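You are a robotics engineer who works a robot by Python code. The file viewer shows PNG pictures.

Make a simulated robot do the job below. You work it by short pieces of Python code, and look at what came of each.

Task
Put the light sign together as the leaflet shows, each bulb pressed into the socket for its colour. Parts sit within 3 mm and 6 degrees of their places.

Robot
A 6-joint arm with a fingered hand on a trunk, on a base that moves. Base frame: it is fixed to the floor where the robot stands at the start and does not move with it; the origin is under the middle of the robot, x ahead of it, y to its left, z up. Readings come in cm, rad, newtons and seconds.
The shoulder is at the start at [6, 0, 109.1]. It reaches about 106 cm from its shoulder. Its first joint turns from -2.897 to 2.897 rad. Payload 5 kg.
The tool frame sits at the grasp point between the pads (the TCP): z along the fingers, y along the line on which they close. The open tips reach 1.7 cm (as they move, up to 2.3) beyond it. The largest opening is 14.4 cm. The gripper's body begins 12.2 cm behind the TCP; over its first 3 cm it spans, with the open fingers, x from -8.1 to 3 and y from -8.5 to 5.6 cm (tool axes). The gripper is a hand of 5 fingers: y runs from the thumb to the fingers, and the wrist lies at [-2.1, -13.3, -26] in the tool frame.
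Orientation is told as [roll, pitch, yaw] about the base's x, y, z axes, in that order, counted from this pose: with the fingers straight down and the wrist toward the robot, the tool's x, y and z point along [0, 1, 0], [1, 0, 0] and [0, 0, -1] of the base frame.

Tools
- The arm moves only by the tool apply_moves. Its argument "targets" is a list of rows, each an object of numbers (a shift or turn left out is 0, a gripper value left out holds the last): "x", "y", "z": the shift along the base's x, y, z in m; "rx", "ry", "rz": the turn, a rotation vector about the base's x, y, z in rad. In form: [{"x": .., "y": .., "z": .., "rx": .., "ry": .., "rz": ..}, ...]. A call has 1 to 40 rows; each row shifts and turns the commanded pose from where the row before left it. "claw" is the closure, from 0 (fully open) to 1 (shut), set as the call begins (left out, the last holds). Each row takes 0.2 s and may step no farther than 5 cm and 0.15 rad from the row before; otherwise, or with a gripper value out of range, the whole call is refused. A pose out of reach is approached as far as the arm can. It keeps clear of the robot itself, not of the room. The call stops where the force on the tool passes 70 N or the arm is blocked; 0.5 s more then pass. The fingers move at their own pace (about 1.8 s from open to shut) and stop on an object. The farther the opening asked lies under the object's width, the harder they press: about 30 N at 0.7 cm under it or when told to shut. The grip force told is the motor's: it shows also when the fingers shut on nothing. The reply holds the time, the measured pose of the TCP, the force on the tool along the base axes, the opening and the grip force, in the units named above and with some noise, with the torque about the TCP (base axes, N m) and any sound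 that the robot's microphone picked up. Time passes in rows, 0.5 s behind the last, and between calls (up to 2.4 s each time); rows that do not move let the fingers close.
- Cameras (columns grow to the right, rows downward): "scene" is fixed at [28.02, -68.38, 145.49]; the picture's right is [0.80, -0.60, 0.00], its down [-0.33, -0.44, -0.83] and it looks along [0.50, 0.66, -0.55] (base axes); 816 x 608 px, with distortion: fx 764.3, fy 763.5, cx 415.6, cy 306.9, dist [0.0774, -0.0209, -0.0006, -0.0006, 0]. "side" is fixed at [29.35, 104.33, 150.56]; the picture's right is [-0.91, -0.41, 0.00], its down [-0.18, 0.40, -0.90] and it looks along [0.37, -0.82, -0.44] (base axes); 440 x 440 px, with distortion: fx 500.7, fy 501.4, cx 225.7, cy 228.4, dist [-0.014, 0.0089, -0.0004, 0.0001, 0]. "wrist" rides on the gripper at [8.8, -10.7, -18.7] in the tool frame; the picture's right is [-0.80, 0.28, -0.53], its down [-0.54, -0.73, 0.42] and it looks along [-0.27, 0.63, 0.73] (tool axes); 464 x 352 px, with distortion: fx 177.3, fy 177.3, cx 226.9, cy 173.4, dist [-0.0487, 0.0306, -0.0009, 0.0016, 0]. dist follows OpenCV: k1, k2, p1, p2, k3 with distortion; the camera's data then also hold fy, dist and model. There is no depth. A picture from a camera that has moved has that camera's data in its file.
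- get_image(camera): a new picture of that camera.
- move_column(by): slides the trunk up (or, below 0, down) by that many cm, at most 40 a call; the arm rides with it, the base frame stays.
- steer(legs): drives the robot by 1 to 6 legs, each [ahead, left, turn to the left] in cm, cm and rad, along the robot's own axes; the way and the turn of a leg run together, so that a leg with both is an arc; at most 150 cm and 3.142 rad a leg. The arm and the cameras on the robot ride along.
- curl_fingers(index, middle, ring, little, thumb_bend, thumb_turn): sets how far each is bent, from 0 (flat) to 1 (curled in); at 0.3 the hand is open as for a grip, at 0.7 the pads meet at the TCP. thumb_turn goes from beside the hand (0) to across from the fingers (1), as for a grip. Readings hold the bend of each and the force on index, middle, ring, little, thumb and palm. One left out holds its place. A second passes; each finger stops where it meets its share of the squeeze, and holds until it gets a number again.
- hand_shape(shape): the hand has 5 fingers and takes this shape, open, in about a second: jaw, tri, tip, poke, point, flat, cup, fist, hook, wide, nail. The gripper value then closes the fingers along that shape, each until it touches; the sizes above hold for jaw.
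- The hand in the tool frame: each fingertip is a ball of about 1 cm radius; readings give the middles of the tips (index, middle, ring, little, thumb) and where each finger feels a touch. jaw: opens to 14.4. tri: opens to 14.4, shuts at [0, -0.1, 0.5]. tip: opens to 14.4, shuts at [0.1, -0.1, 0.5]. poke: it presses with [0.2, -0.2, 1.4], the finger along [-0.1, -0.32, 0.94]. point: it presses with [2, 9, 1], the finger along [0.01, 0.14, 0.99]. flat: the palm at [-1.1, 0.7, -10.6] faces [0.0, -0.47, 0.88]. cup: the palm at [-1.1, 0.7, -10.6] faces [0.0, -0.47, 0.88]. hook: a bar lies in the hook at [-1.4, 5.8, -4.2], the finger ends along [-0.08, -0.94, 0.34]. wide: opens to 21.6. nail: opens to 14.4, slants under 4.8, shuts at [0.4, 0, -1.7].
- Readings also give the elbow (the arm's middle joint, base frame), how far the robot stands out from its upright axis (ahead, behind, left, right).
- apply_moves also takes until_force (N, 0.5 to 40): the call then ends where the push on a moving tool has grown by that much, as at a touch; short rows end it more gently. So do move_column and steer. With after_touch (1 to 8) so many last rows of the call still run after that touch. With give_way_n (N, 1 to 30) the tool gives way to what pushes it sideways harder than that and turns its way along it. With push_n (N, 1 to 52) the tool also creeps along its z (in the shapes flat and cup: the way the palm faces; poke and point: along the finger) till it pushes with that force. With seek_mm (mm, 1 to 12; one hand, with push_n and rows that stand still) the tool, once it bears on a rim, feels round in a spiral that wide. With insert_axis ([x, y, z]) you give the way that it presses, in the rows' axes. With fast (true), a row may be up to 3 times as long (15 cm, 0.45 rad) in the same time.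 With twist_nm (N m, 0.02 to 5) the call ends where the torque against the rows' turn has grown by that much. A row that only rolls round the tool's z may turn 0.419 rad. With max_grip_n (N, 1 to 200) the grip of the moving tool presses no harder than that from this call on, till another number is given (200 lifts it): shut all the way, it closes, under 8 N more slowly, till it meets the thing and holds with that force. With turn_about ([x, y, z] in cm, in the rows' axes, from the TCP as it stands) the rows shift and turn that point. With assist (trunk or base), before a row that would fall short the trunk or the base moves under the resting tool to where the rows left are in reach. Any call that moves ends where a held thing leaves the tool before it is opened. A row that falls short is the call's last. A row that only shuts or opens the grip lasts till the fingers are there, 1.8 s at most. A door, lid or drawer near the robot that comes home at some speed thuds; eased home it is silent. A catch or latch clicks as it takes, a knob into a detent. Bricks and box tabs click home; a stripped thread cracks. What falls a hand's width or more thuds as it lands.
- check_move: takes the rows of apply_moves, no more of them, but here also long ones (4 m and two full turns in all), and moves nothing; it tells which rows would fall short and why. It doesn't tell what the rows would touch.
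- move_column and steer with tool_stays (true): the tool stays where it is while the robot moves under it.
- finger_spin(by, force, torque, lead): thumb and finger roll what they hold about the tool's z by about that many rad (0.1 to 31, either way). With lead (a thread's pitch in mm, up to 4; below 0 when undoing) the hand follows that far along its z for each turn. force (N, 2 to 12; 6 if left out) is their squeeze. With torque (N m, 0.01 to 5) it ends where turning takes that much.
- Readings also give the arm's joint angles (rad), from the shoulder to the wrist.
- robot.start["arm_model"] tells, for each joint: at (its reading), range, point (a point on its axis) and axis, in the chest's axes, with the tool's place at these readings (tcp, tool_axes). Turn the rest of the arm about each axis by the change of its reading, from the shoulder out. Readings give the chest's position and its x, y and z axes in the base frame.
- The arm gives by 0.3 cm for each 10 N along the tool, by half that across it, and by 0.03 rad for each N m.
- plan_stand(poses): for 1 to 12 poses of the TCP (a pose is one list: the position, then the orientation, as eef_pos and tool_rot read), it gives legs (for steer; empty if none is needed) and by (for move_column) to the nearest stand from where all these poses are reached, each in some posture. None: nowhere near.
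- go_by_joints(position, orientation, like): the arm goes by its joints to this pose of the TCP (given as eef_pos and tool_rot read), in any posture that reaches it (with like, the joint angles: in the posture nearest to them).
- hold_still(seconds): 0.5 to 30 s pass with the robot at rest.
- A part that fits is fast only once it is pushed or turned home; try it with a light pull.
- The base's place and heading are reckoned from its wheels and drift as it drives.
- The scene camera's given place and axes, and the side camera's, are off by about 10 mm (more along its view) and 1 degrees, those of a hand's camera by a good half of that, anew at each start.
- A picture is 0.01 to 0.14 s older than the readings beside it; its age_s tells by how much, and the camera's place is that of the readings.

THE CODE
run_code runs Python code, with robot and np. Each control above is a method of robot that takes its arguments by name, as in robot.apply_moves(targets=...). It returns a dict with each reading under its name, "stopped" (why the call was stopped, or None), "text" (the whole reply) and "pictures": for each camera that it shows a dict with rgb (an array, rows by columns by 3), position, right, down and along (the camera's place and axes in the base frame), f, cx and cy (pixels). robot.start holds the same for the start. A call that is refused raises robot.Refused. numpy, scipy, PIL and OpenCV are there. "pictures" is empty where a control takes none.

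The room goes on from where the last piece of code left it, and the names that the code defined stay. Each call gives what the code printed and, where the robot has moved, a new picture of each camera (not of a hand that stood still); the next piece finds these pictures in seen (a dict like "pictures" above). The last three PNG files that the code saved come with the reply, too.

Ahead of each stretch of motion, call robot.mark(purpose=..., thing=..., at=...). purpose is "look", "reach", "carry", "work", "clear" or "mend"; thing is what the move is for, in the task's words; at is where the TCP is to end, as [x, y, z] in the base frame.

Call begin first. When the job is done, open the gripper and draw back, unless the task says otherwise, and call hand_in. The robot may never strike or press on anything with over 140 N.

Request:
begin()

```text
The code runs in /workdir/runs/start0.
t: 0.0
eef_pos: [39.24, -23.12, 109.21]
tool_rot: [0.0, 0.0, 0.0]
wrist_force: [0.8, 0.9, -0.3]
wrist_torque: [0.01, -0.02, -0.02]
grip_width: 14.39
finger_force: 0.1
shape: jaw
bend: [0.3, 0.3, 0.3, 0.3, 0.3, 0.97]
finger forces: [0.0, 0.0, 0.0, 0.1, 0.0, 0.0]
fingertips: [[0.89, 8.11, 0.5], [-1.59, 8.17, 0.59], [-3.91, 8.34, 0.03], [-6.1, 8.03, -2.55], [-0.02, -8.28, 0.32]]
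joint angles: [0.906, -0.34, 0.0, 2.215, 0.332, 1.096, -1.497]
elbow: [0.75, 6.59, 143.52]
trunk travel left (down, up): [-50.0, 9.0]
robot x, y, heading: [0.25, -0.14, -0.002]
stands out: [50.0, 31.9, 31.9, 32.1]
chest position: [0.03, -0.0, 109.04]
chest axes: [[1.0, 0.0, -0.0001], [0.0, 1.0, 0.0], [0.0001, 0.0, 1.0]]
at 0 s; pictures: scene, wrist, side
```

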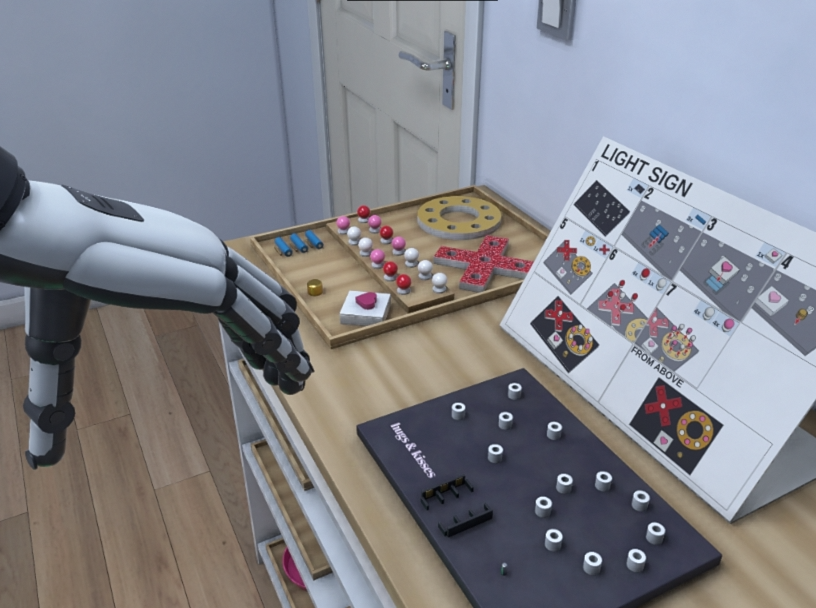

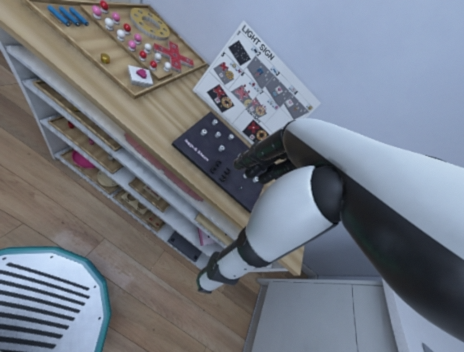

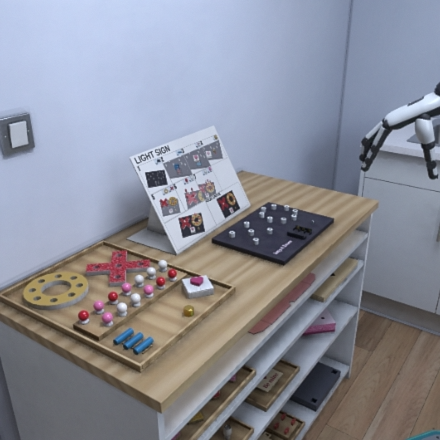

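```python
import cv2, json
from PIL import Image
print(robot.start.keys())
for k,v in robot.start.items():
    if k not in ('pictures',): print(k, v)
P=robot.start['pictures']
for c,p in P.items():
    print(c,{k:v for k,v in p.items() if k!='rgb'})
def crop(img,x0,y0,x1,y1,s,name):
    a=img[y0:y1,x0:x1]
    b=cv2.resize(a,None,fx=s,fy=s,interpolation=cv2.INTER_CUBIC)
    Image.fromarray(b).save(name); return b
sc=P['scene']['rgb']
crop(sc,490,130,816,530,3.5,'leaf.png')
crop(sc,230,170,570,360,4,'tray.png')
crop(sc,340,350,740,608,3.5,'board.png')
```

```text
dict_keys(['stopped', 'text', 't', 'eef_pos', 'tool_rot', 'wrist_force', 'wrist_torque', 'grip_width', 'finger_force', 'shape', 'bend', 'finger forces', 'fingertips', 'joint angles', 'elbow', 'trunk travel left (down, up)', 'robot x, y, heading', 'stands out', 'chest position', 'chest axes', 'pictures', 'arm_model'])
stopped None
text t: 0.0
eef_pos: [39.24, -23.12, 109.21]
tool_rot: [0.0, 0.0, 0.0]
wrist_force: [0.8, 0.9, -0.3]
wrist_torque: [0.01, -0.02, -0.02]
grip_width: 14.39
finger_force: 0.1
shape: jaw
bend: [0.3, 0.3, 0.3, 0.3, 0.3, 0.97]
finger forces: [0.0, 0.0, 0.0, 0.1, 0.0, 0.0]
fingertips: [[0.89, 8.11, 0.5], [-1.59, 8.17, 0.59], [-3.91, 8.34, 0.03], [-6.1, 8.03, -2.55], [-0.02, -8.28, 0.32]]
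joint angles: [0.906, -0.34, 0.0, 2.215, 0.332, 1.096, -1.497]
elbow: [0.75, 6.59, 143.52]
trunk travel left (down, up): [-50.0, 9.0]
robot x, y, heading: [0.25, -0.14, -0.002]
stands out: [50.0, 31.9, 31.9, 32.1]
chest position: [0.03, -0.0, 109.04]
chest axes: [[1.0, 0.0, -0.0001], [0.0, 1.0, 0.0], [0.0001, 0.0, 1.0]]
t 0.0
eef_pos [39.24, -23.12, 109.21]
tool_rot [0.0, 0.0, 0.0]
wrist_force [0.8, 0.9, -0.3]
wrist_torque [0.01, -0.02, -0.02]
grip_width 14.39
finger_force 0.1
shape jaw
bend [0.3, 0.3, 0.3, 0.3, 0.3, 0.97]
finger forces [0.0, 0.0, 0.0, 0.1, 0.0, 0.0]
fingertips [[0.89, 8.11, 0.5], [-1.59, 8.17, 0.59], [-3.91, 8.34, 0.03], [-6.1, 8.03, -2.55], [-0.02, -8.28, 0.32]]
joint angles [0.906, -0.34, 0.0, 2.215, 0.332, 1.096, -1.497]
elbow [0.75, 6.59, 143.52]
trunk travel left (down, up) [-50.0, 9.0]
robot x, y, heading [0.25, -0.14, -0.002]
stands out [50.0, 31.9, 31.9, 32.1]
chest position [0.03, -0.0, 109.04]
chest axes [[1.0, 0.0, -0.0001], [0.0, 1.0, 0.0], [0.0001, 0.0, 1.0]]
arm_model {'at': [0.90548, -0.34121, 0.0, 2.215, 0.33231, 1.09589, -1.49749], 'range': [[-2.86234, 2.86234], [-1.46608, 2.05949], [0.0, 0.0], [0.03491, 2.56563], [-2.86234, 2.86234], [-2.86234, 2.86234], [-3.00197, 3.00197]], 'point': [[5.99, 0.0, -17.14], [5.99, 0.0, 0.02], [3.8, 2.8, 10.03], [0.96, 6.41, 34.67], [9.41, -4.36, 34.49], [25.85, -25.31, 26.16], [30.07, -25.31, 20.57]], 'axis': [[0.0001, 0.0, -1.0], [0.7867, 0.6173, 0.0001], [0.0, 0.0, 0.0], [0.7867, 0.6173, 0.0001], [0.5892, -0.7508, -0.2984], [0.9907, 0.0635, 0.1204], [0.6019, 0.0, -0.7986]], 'slides': [False, False, False, False, False, False, False], 'tcp': [39.19, -23.18, 0.14], 'tool_axes': [[0.0, 1.0, 0.0], [1.0, 0.0, 0.0001], [0.0001, 0.0, -1.0]]}
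scene {'position': array([ 28.02, -68.38, 145.49]), 'right': array([ 0.7978, -0.6029,  0.    ]), 'down': array([-0.3334, -0.4412, -0.8332]), 'along': array([ 0.5023,  0.6647, -0.553 ]), 'f': 764.3, 'cx': 415.6, 'cy': 306.9, 'fy': 763.5, 'dist': array([ 0.0774, -0.0209, -0.0006, -0.0006,  0.    ]), 'model': 'radial', 'age_s': 0.054}
wrist {'position': array([ 28.52, -14.56, 127.89]), 'right': array([ 0.2855, -0.7972,  0.5319]), 'down': array([-0.7257, -0.5424, -0.4232]), 'along': array([ 0.6259, -0.2651, -0.7335]), 'f': 177.3, 'cx': 226.9, 'cy': 173.4, 'fy': 177.3, 'dist': array([-0.0487,  0.0306, -0.0009,  0.0016,  0.    ]), 'model': 'radial', 'age_s': 0.019}
side {'position': array([ 29.35, 104.33, 150.56]), 'right': array([-0.9107, -0.4131,  0.    ]), 'down': array([-0.1827,  0.4027, -0.8969]), 'along': array([ 0.3705, -0.8168, -0.4422]), 'f': 500.7, 'cx': 225.7, 'cy': 228.4, 'fy': 501.4, 'dist': array([-0.014 ,  0.0089, -0.0004,  0.0001,  0.    ]), 'model': 'radial', 'age_s': 0.071}
at 0 s; pictures: leaf.png, tray.png, board.png
```

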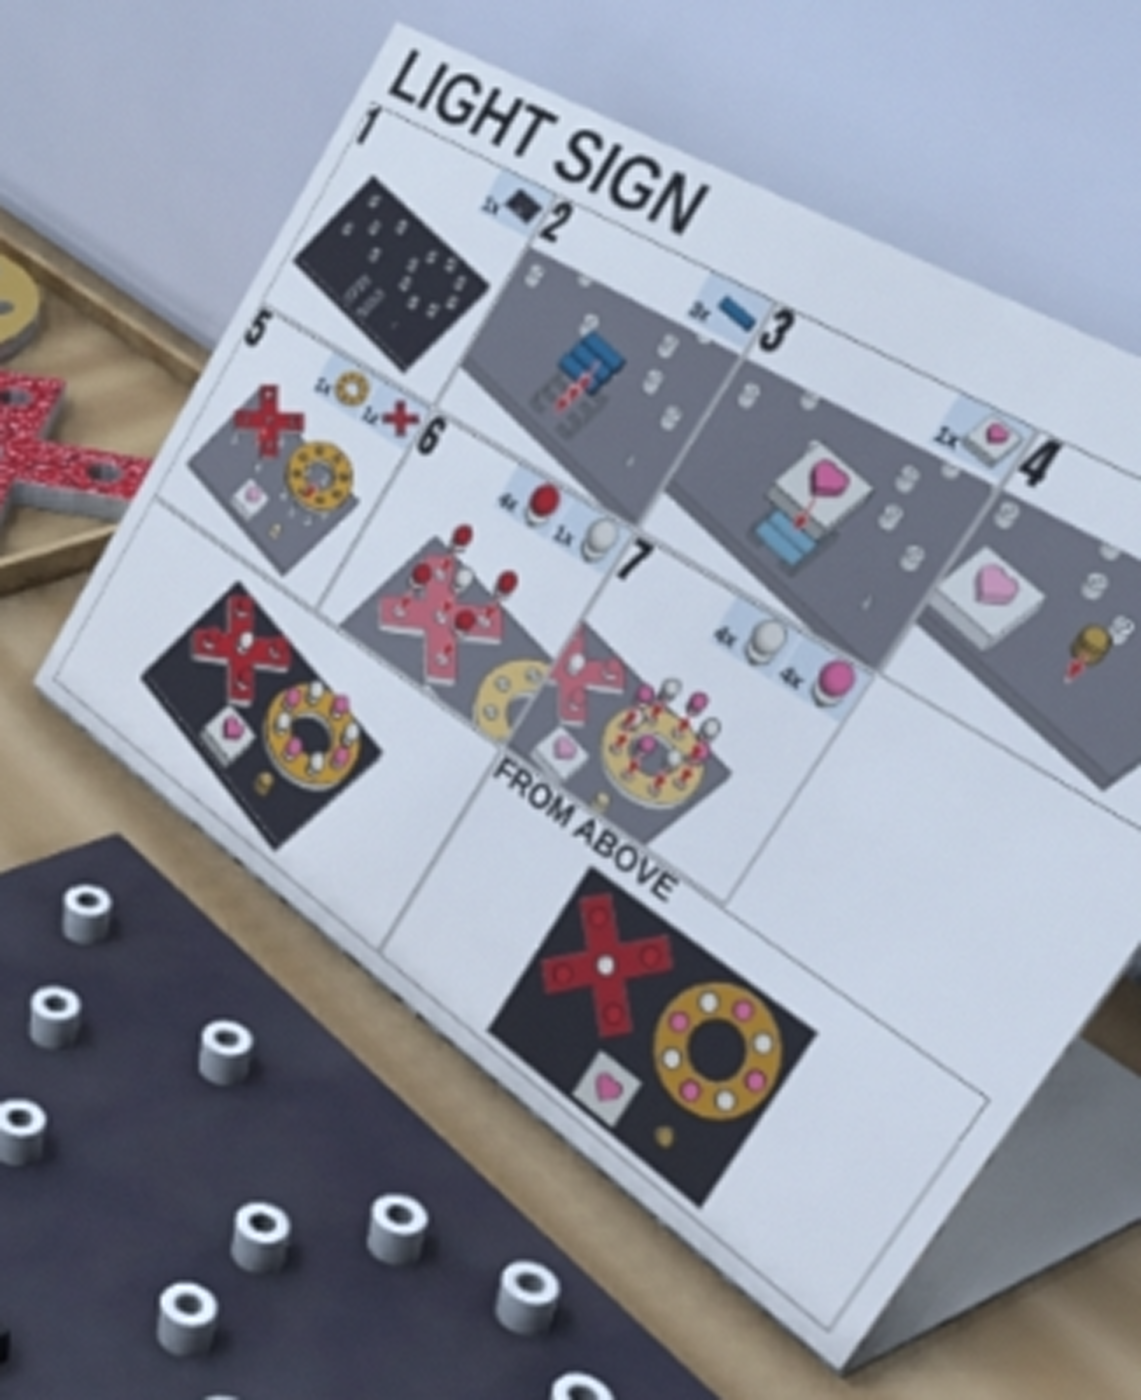

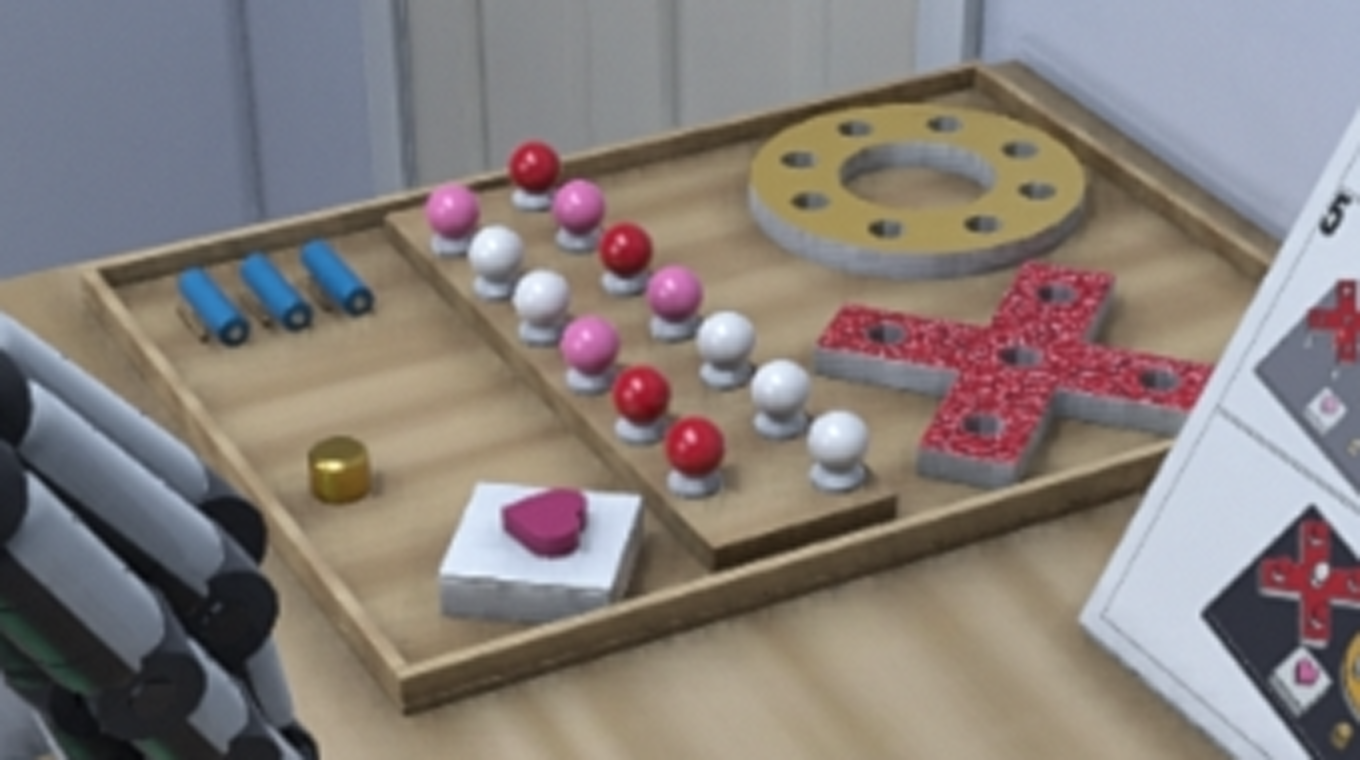

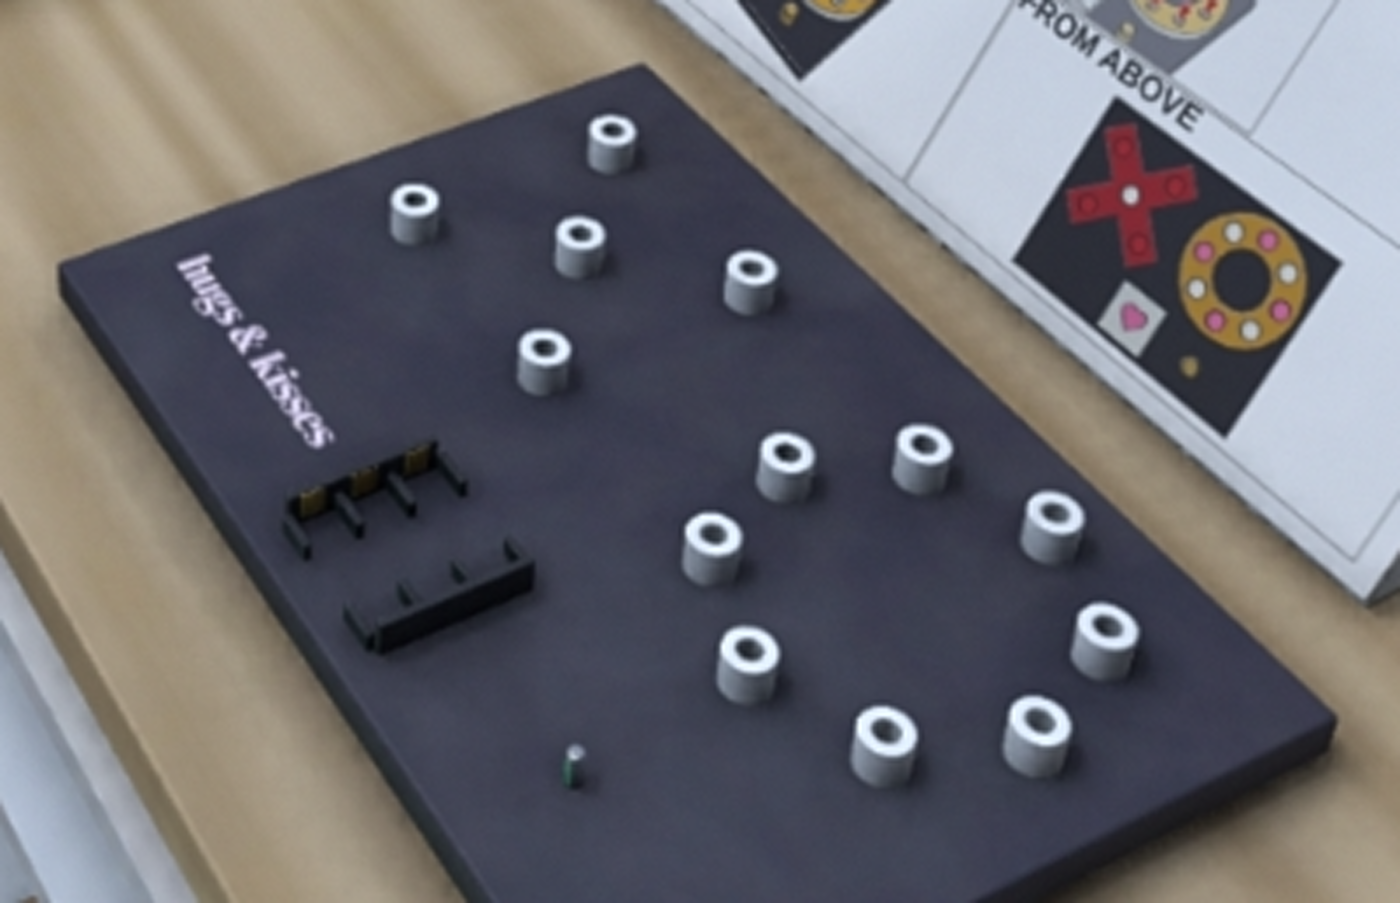

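```python
import time
def avg(cam,n=8):
    acc=None
    for i in range(n):
        r=robot.get_image(camera=cam)
        p=r['pictures'][cam]
        acc=p['rgb'].astype(np.float32) if acc is None else acc+p['rgb']
    q=dict(p); q['rgb']=np.clip(acc/n+0.5,0,255).astype(np.uint8); q['t']=r.get('t')
    return q
t0=time.time()
S0=avg('scene',12); D0=avg('side',12); W0=avg('wrist',12)
print(time.time()-t0, S0['t'],W0['t'])
def crop(img,x0,y0,x1,y1,s,name,gamma=1.0):
    a=img[int(y0):int(y1),int(x0):int(x1)]
    if gamma!=1: a=(255*(a/255.)**gamma).astype(np.uint8)
    b=cv2.resize(a,None,fx=s,fy=s,interpolation=cv2.INTER_LANCZOS4)
    if name: Image.fromarray(b).save(name)
    return b
crop(D0['rgb'],0,220,250,400,5.5,'a.png')
crop(D0['rgb'],120,115,350,280,6,'b.png')
crop(W0['rgb'],30,0,330,230,4.5,'c.png')
```

```text
20.40384268760681 None None
at 0 s; pictures: a.png, b.png, c.png
```

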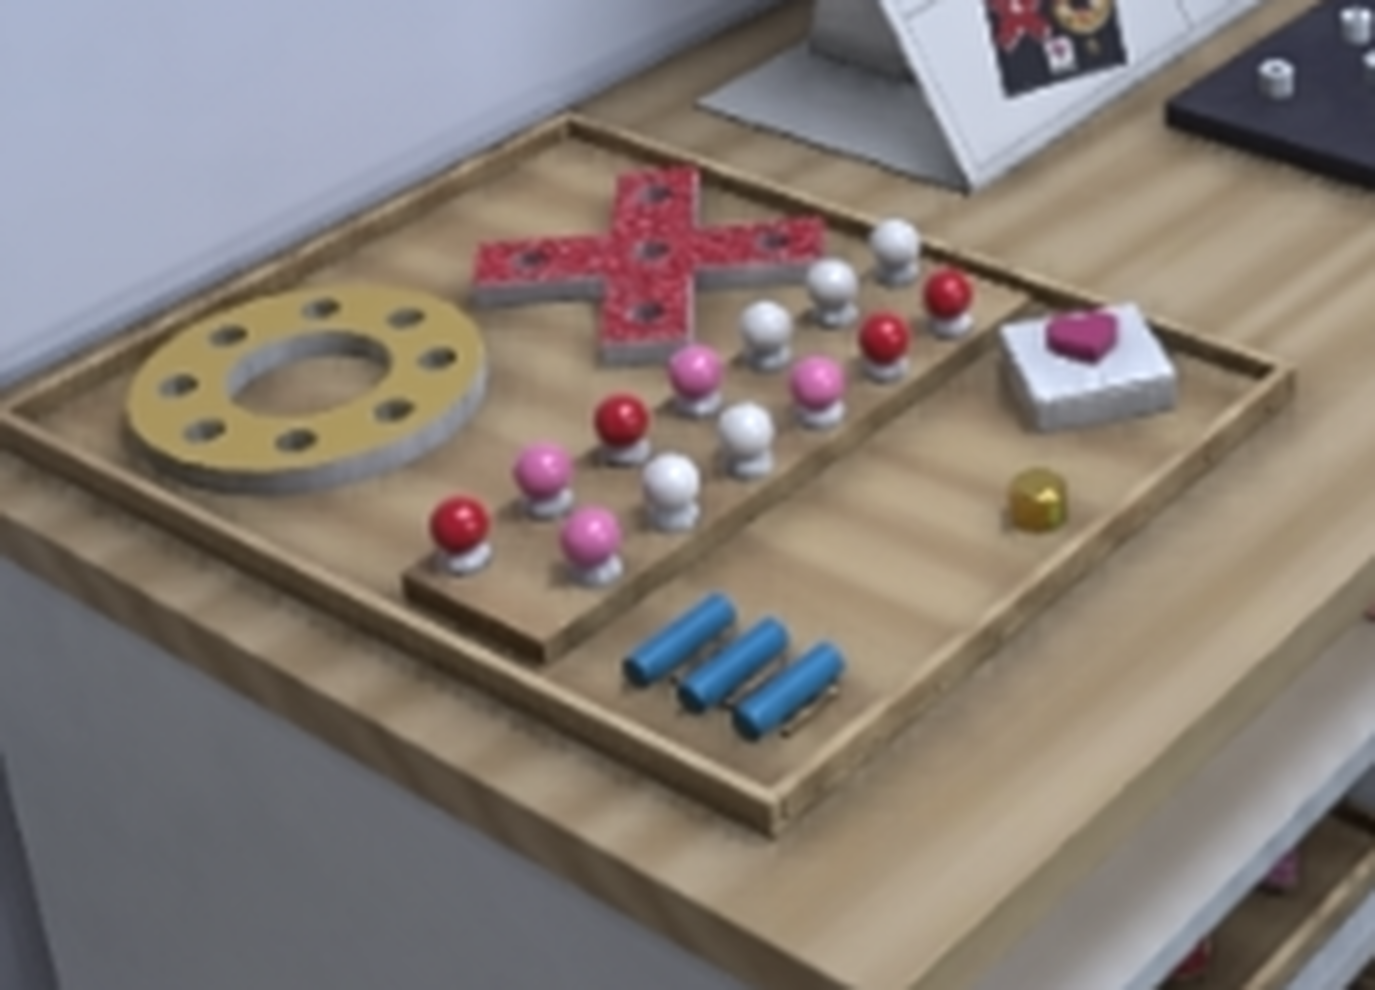

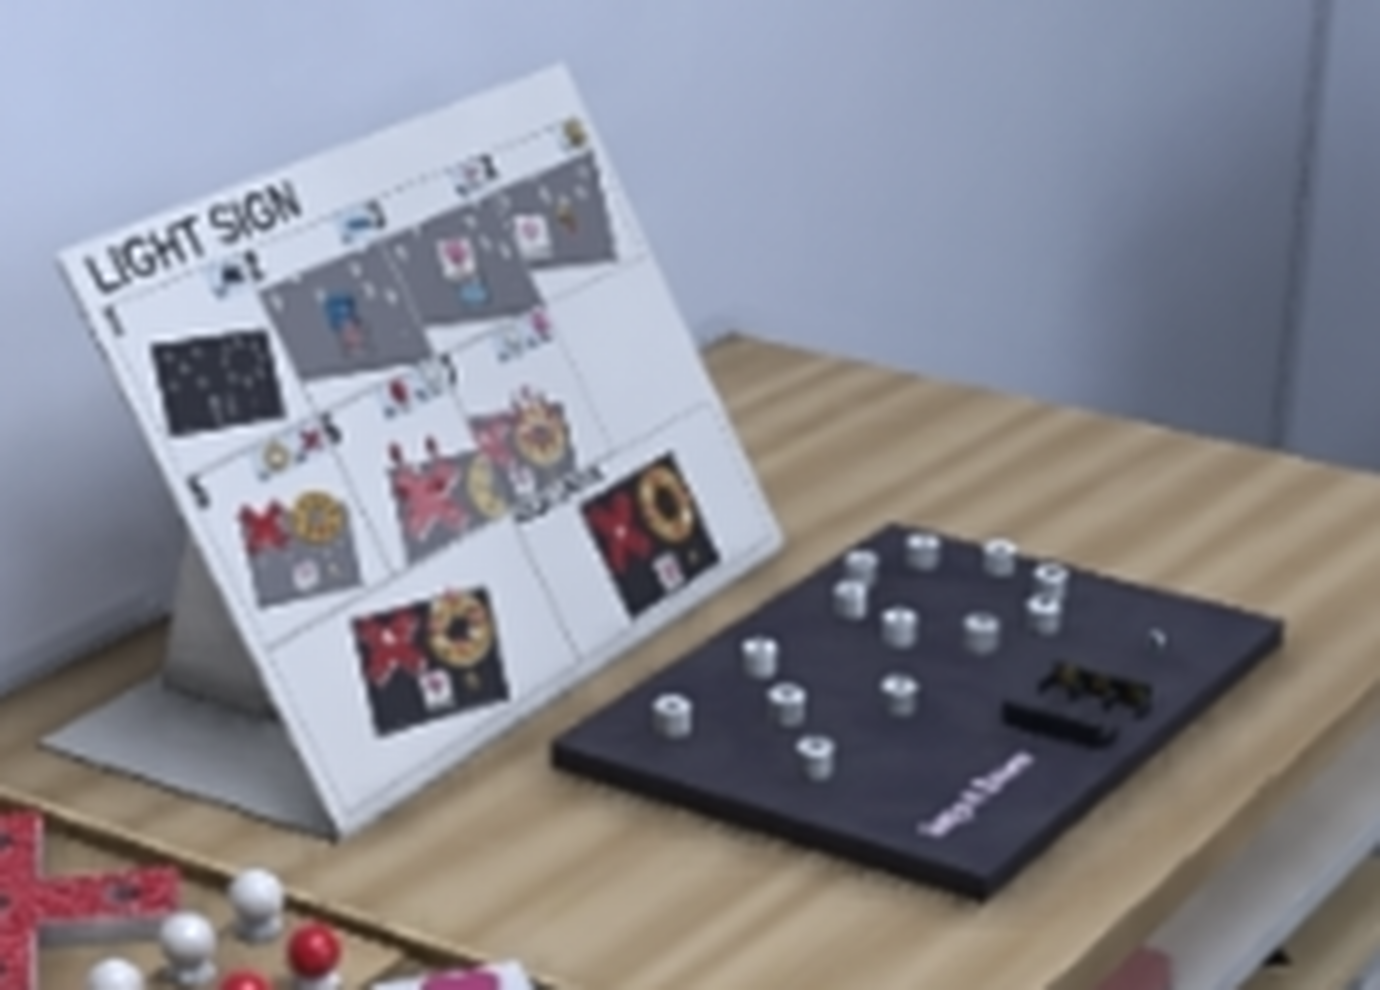

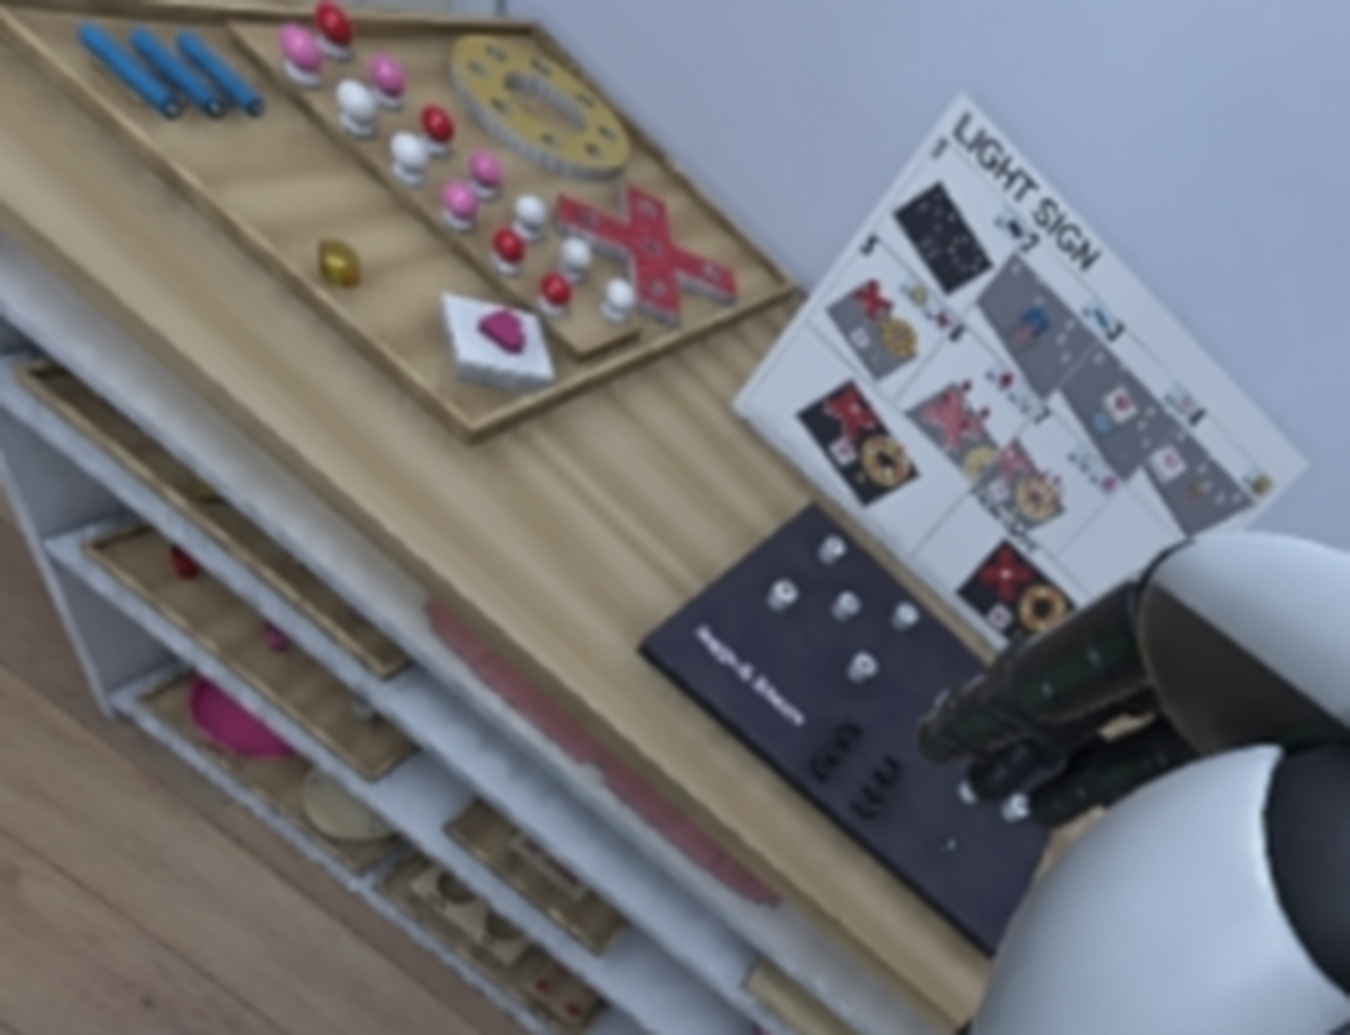

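```python
class Cam:
    def __init__(s,p):
        s.pos=np.array(p['position'],float); 
        R=np.array([p['right'],p['down'],p['along']],float)
        u,_,vt=np.linalg.svd(R); s.R=u@vt
        s.K=np.array([[p['f'],0,p['cx']],[0,p['fy'],p['cy']],[0,0,1.]]); s.d=np.array(p['dist'],float)
    def proj(s,X):
        X=np.atleast_2d(np.array(X,float)); c=(X-s.pos)@s.R.T
        x=c[:,0]/c[:,2]; y=c[:,1]/c[:,2]; r2=x*x+y*y; k1,k2,p1,p2,k3=s.d
        f=1+k1*r2+k2*r2**2+k3*r2**3
        xd=x*f+2*p1*x*y+p2*(r2+2*x*x); yd=y*f+p1*(r2+2*y*y)+2*p2*x*y
        return np.stack([s.K[0,0]*xd+s.K[0,2],s.K[1,1]*yd+s.K[1,2]],1)
    def ray(s,uv):
        uv=np.atleast_2d(np.array(uv,float))
        n=cv2.undistortPointsIter(uv.reshape(-1,1,2),s.K,s.d,None,None,(3,50,1e-9)).reshape(-1,2)
        d=np.c_[n,np.ones(len(n))]@s.R
        return d/np.linalg.norm(d,axis=1,keepdims=True)
    def onz(s,uv,z):
        d=s.ray(uv); t=(z-s.pos[2])/d[:,2]
        return s.pos+d*t[:,None]
def tri(obs):
    A=np.zeros((3,3));b=np.zeros(3)
    for c,uv in obs:
        d=c.ray(uv)[0]; M=np.eye(3)-np.outer(d,d); A+=M; b+=M@c.pos
    X=np.linalg.solve(A,b)
    return X,[np.round(c.proj(X)[0]-uv,1) for c,uv in obs]
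cS,cD,cW=Cam(S0),Cam(D0),Cam(W0)
def px(x,y,x0,y0,s): return np.array([x0+(x+0.5)/s-0.5,y0+(y+0.5)/s-0.5])
TL=tri([(cS,px(397,22,490,130,3.5)),(cD,px(57,250,120,115,6)),(cW,px(962,92,30,0,4.5))])
BL=tri([(cS,px(35,684,490,130,3.5)),(cD,px(340,838,120,115,6)),(cW,px(733,406,30,0,4.5))])
BR=tri([(cS,px(844,1370,490,130,3.5)),(cD,px(786,540,120,115,6))])
TR=tri([(cD,px(562,63,120,115,6)),(cW,px(1307,464,30,0,4.5))])
print(TL,BL,BR,TR,sep='\n')
def rect(cam,img,O,U,V,w,h,ppc):
    u=(np.arange(int(w*ppc))+.5)/ppc; v=(np.arange(int(h*ppc))+.5)/ppc
    uu,vv=np.meshgrid(u,v); X=O+uu.reshape(-1,1)*U+vv.reshape(-1,1)*V
    m=cam.proj(X).reshape(len(v),len(u),2).astype(np.float32)
    return cv2.remap(img,m[...,0],m[...,1],cv2.INTER_LANCZOS4)
U=BR[0]-BL[0]; w=np.linalg.norm(U); U/=w; V=BL[0]-TL[0]; h=np.linalg.norm(V); V/=h
print(w,h,U@V)
L=rect(cS,S0['rgb'],TL[0]-U-V,U,V,w+2,h+2,38)
Image.fromarray(L).save('a.png')
Image.fromarray(rect(cS,S0['rgb'],TL[0]+U*8+V*2,U,V,w-8,10,55)).save('b.png')
Image.fromarray(rect(cS,S0['rgb'],TL[0]+V*(h-11),U,V,w,11,45)).save('c.png')
```

```text
(array([107.88210196,  -5.34027919, 107.92023035]), [array([ 5.2, -2.4]), array([ 1.3, -1.7]), array([-3.1,  0.8])])
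(array([93.43236451, -3.17824904, 81.73131485]), [array([ 4.3, -0.7]), array([ 0.3, -2.1]), array([-2.6,  0.7])])
(array([ 87.47750743, -44.10375832,  81.54841532]), [array([-2.1,  2.7]), array([-0.7, -0.8])])
(array([102.71657345, -47.03430414, 107.64099102]), [array([-0.2, -2.5]), array([-2.1,  1.3])])
41.356874703100786 29.98880760755259 0.001897914894916882
at 0 s; pictures: a.png, b.png, c.png
```

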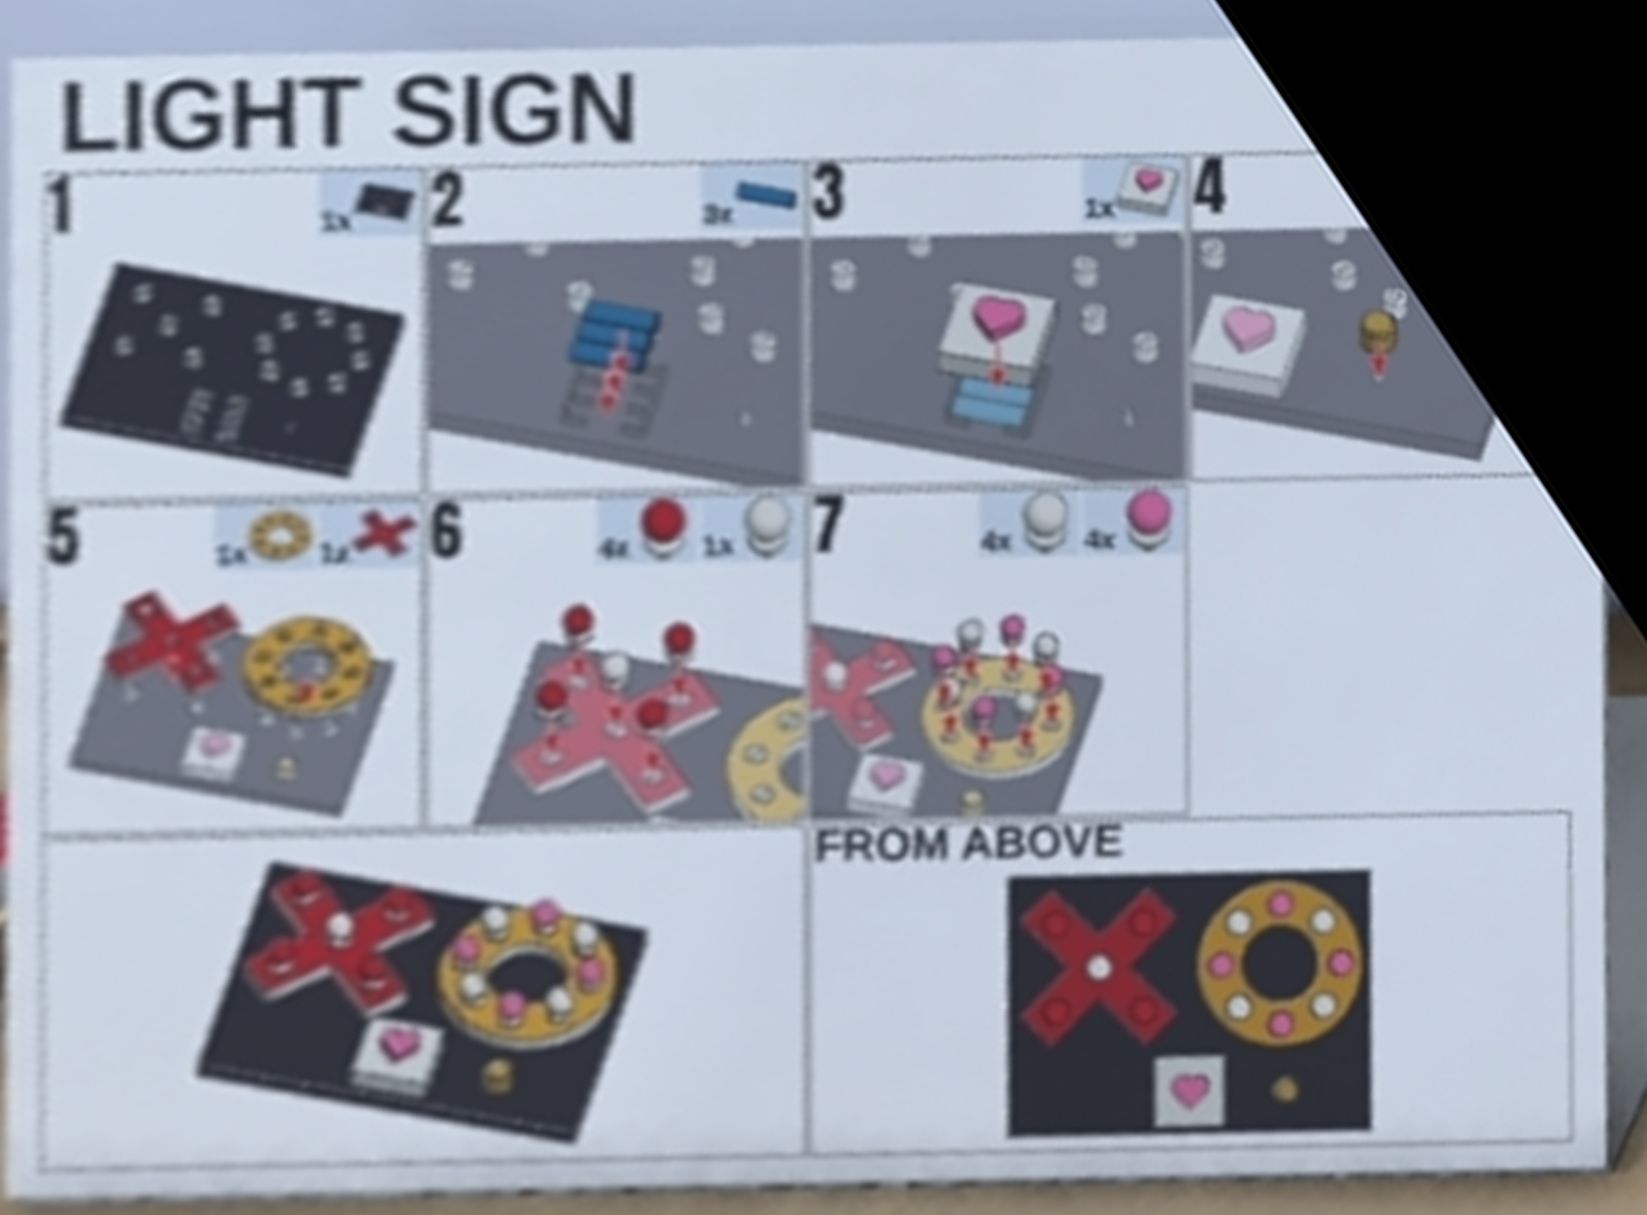

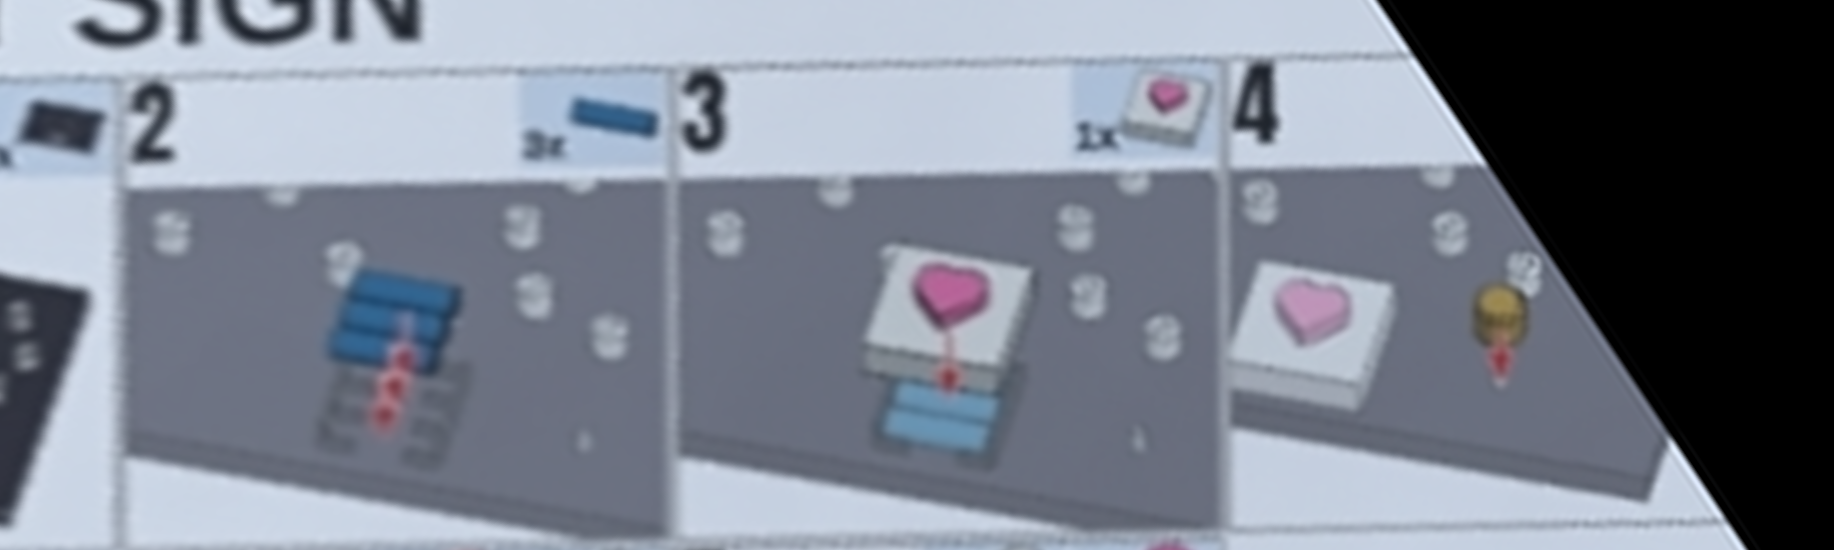

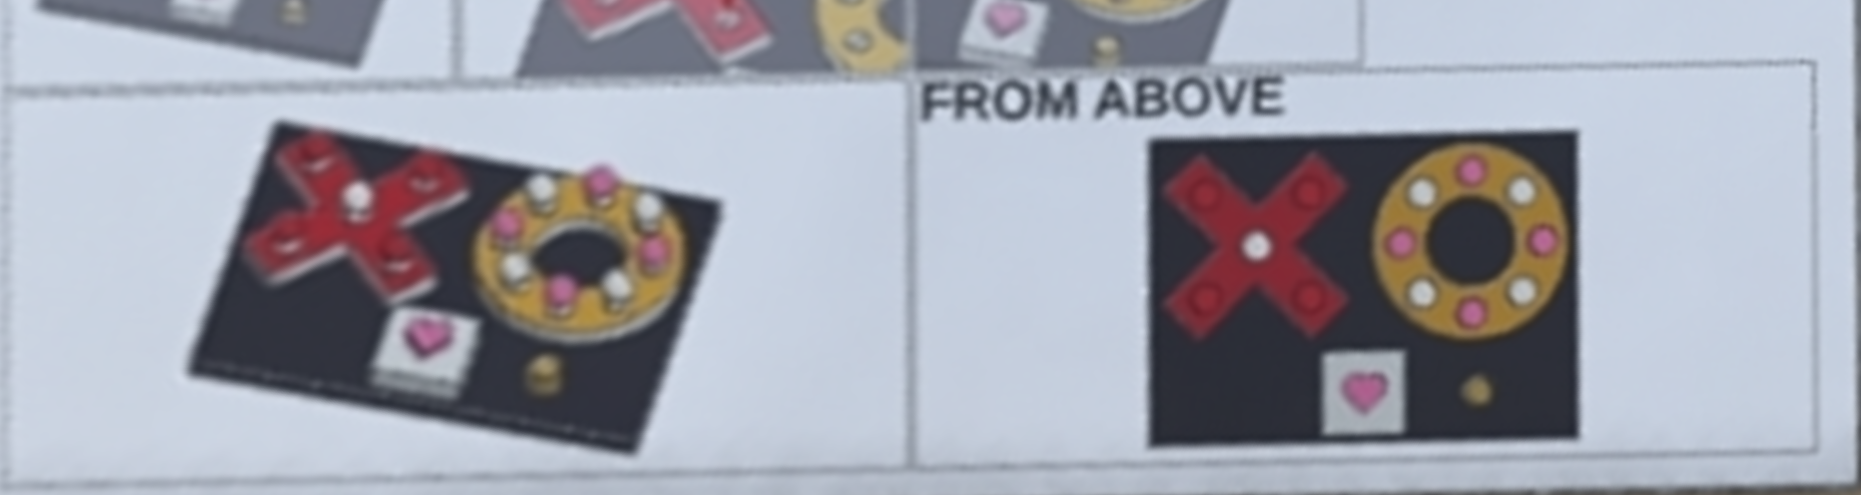

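```python
from scipy.optimize import least_squares
from scipy.spatial.transform import Rotation as Rot
import copy
np.set_printoptions(precision=3,suppress=True,linewidth=160)
OB={}
def add(name,cam,uv): OB.setdefault(name,{})[cam]=np.array(uv,float)
bn=['b0','b1','b2','b3','b4','b5','b6','f0','f1','f2','f3','f4','f5']
bcol=dict(zip(bn,['red','pink','red','pink','white','white','white','pink','white','white','pink','red','red']))
for n,p in zip(bn,[(535,166),(579,205),(626,249),(674,292),(727,339),(780,387),(838,439),(453,210),(495,252),(541,296),(590,343),(641,393),(695,445)]): add(n,'S',px(*p,230,170,4))
for n,p in zip(bn,[(460,523),(543,469),(622,420),(696,371),(766,325),(832,283),(895,242),(591,535),(671,480),(746,428),(817,380),(884,337),(948,292)]): add(n,'D',px(*p,0,220,5.5))
for n,p in zip(bn,[(334,22),(387,74),(437,122),(485,169),(530,211),(575,253),(620,295),(300,45),(355,100),(408,150),(459,198),(508,244),(555,289)]): add(n,'W',px(*p,30,0,4.5))
sn=['xNW','xSW','xC','xNE','xSE','oW','oNW','oN','oNE','oE','oSE','oS','oSW']
for n,p in zip(sn,[(612,130),(414,199),(580,232),(751,268),(544,346),(787,452),(923,443),(1053,512),(1106,625),(1039,721),(885,731),(749,649),(712,534)]): add(n,'S',px(*p,340,350,3.5))
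for n,p in zip(sn,[(671,706),(816,746),(788,694),(759,648),(900,686),(900,619),(850,590),(861,561),(923,544),(1000,549),(1050,573),(1045,603),(982,624)]): add(n,'D',px(*p,120,115,6))
for n,p in zip(sn[:5],[(834,546),(784,591),(848,601),(907,611),(864,663)]): add(n,'W',px(*p,30,0,4.5))
for n,s,d,w_ in [('cNW',(643,63),(553,742),(813,503)),('cSW',(59,266),(988,876),(638,648)),('cNE',(1337,716),(890,522),None)]:
    add(n,'S',px(*s,340,350,3.5)); add(n,'D',px(*d,120,115,6))
    if w_: add(n,'W',px(*w_,30,0,4.5))
add('shaft','S',px(575,751,340,350,3.5)); add('shaft','D',px(1157,634,120,115,6)); add('shaft','W',px(951,843,30,0,4.5))
add('TL','S',px(397,22,490,130,3.5));add('TL','D',px(57,250,120,115,6));add('TL','W',px(962,92,30,0,4.5))
add('BL','S',px(35,684,490,130,3.5));add('BL','D',px(340,838,120,115,6));add('BL','W',px(733,406,30,0,4.5))
add('BR','S',px(844,1370,490,130,3.5));add('BR','D',px(786,540,120,115,6))
add('TR','D',px(562,63,120,115,6));add('TR','W',px(1307,464,30,0,4.5))
add('knob','S',px(339,455,230,170,4));add('knob','D',px(1038,485,0,220,5.5))
# X holes, O holes
for n,s,d in [('XC',(1020,355),(652,249)),('X1',(886,333),(648,312)),('X2',(1056,293),(533,260)),('X3',(1160,379),(655,193)),('X4',(980,425),(772,241)),
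  ('O1',(798,159),(296,440)),('O2',(854,128),(203,429)),('O3',(944,124),(178,384)),('O4',(1019,149),(228,335)),('O5',(1037,190),(320,308)),('O6',(983,224),(405,316)),('O7',(886,228),(438,358)),('O8',(809,201),(393,409))]:
    add(n,'S',px(*s,230,170,4)); add(n,'D',px(*d,0,220,5.5))
for n,s,d in [('cv1',(477,483),(1040,400)),('cv2',(643,495),(1000,324)),('cv3',(611,587),(1135,303)),('cv4',(440,572),(1176,376))]:
    add(n,'S',px(*s,230,170,4)); add(n,'D',px(*d,0,220,5.5))
def pert(c,v):
    c2=copy.copy(c); c2.pos=c.pos+v[:3]; c2.R=c.R@Rot.from_rotvec(v[3:6]).as_matrix().T; return c2
base={'S':cS,'D':cD,'W':cW}
names=list(OB)
X0=np.array([tri([(base[c],uv) for c,uv in OB[n].items()])[0] for n in names])
def res(v):
    cams={k:pert(base[k],v[6*i:6*i+6]) for i,k in enumerate('SDW')}
    X=v[18:].reshape(-1,3); r=[]
    for n,x in zip(names,X):
        for c,uv in OB[n].items(): r+=list((cams[c].proj(x)[0]-uv)/0.35)
    for i,sc_ in enumerate([1,1,.55]):
        r+=list(v[6*i:6*i+3]/(0.7*sc_))+list(v[6*i+3:6*i+6]/(0.011*sc_))
    for grp in (bn,sn):
        z=np.array([X[names.index(n),2] for n in grp]); r+=list((z-z.mean())/0.02)
    return np.array(r)
so=least_squares(res,np.r_[np.zeros(18),X0.ravel()],loss='soft_l1')
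print(so.x[:18].reshape(3,6), np.sqrt(np.mean(so.fun**2)))
PT=dict(zip(names,so.x[18:].reshape(-1,3)))
for n in names: print(n,PT[n])
cS1,cD1,cW1=[pert(base[k],so.x[6*i:6*i+6]) for i,k in enumerate('SDW')]
def top(cam,img,x0,x1,y0,y1,z,ppc):
    return rect(cam,img,np.array([x1,y1,z]),np.array([0,-1.,0]),np.array([-1.,0,0]),y1-y0,x1-x0,ppc)
Image.fromarray(top(cS1,S0['rgb'],50,110,-50,55,PT['cv1'][2],15)).save('a.png')
```

```text
[[-0.353 -0.702  0.628  0.007 -0.007 -0.003]
 [ 0.323 -0.212 -1.003 -0.015 -0.006 -0.   ]
 [ 0.007  0.253  0.032 -0.002 -0.003  0.008]] 0.46467155090811463
b0 [95.063 34.735 86.249]
b1 [94.4   30.334 86.252]
b2 [93.71  25.887 86.246]
b3 [93.026 21.472 86.25 ]
b4 [92.389 17.036 86.251]
b5 [91.707 12.663 86.252]
b6 [91.04   8.183 86.253]
f0 [89.829 33.304 86.252]
f1 [89.112 28.912 86.254]
f2 [88.46  24.501 86.255]
f3 [87.807 20.048 86.253]
f4 [87.131 15.615 86.246]
f5 [86.45  11.145 86.249]
xNW [ 82.717 -17.197  85.779]
xSW [ 74.658 -15.85   85.785]
xC [ 78.045 -20.545  85.786]
xNE [ 81.389 -25.26   85.78 ]
xSE [ 73.358 -23.893  85.783]
oW [ 76.175 -31.777  85.78 ]
oNW [ 79.788 -34.006  85.782]
oN [ 80.715 -38.168  85.78 ]
oNE [ 78.484 -41.792  85.781]
oE [ 74.313 -42.804  85.781]
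oSE [ 70.695 -40.535  85.782]
oS [ 69.752 -36.379  85.785]
oSW [ 71.98  -32.74   85.781]
cNW [ 87.634 -13.816  84.383]
cSW [63.946 -9.81  84.23 ]
cNE [ 82.172 -46.987  84.413]
shaft [ 63.606 -35.84   85.549]
TL [108.106  -5.149 108.938]
BL [93.422 -3.08  82.97 ]
BR [ 87.638 -44.652  83.269]
TR [102.268 -45.98  109.049]
knob [76.606 20.981 84.66 ]
XC [102.909  11.053  84.591]
X1 [99.761 15.862 84.533]
X2 [107.631  14.114  84.581]
X3 [106.16    6.225  84.535]
X4 [98.09   7.959 84.482]
O1 [107.005  30.988  84.574]
O2 [111.161  32.022  84.579]
O3 [114.739  29.745  84.608]
O4 [115.745  25.602  84.593]
O5 [113.61   21.969  84.569]
O6 [109.516  20.938  84.56 ]
O7 [105.815  23.192  84.571]
O8 [104.812  27.373  84.556]
cv1 [79.437 15.597 84.962]
cv2 [83.895 10.98  85.07 ]
cv3 [79.323  6.622 85.027]
cv4 [75.025 11.299 84.917]
at 0 s; pictures: a.png
```

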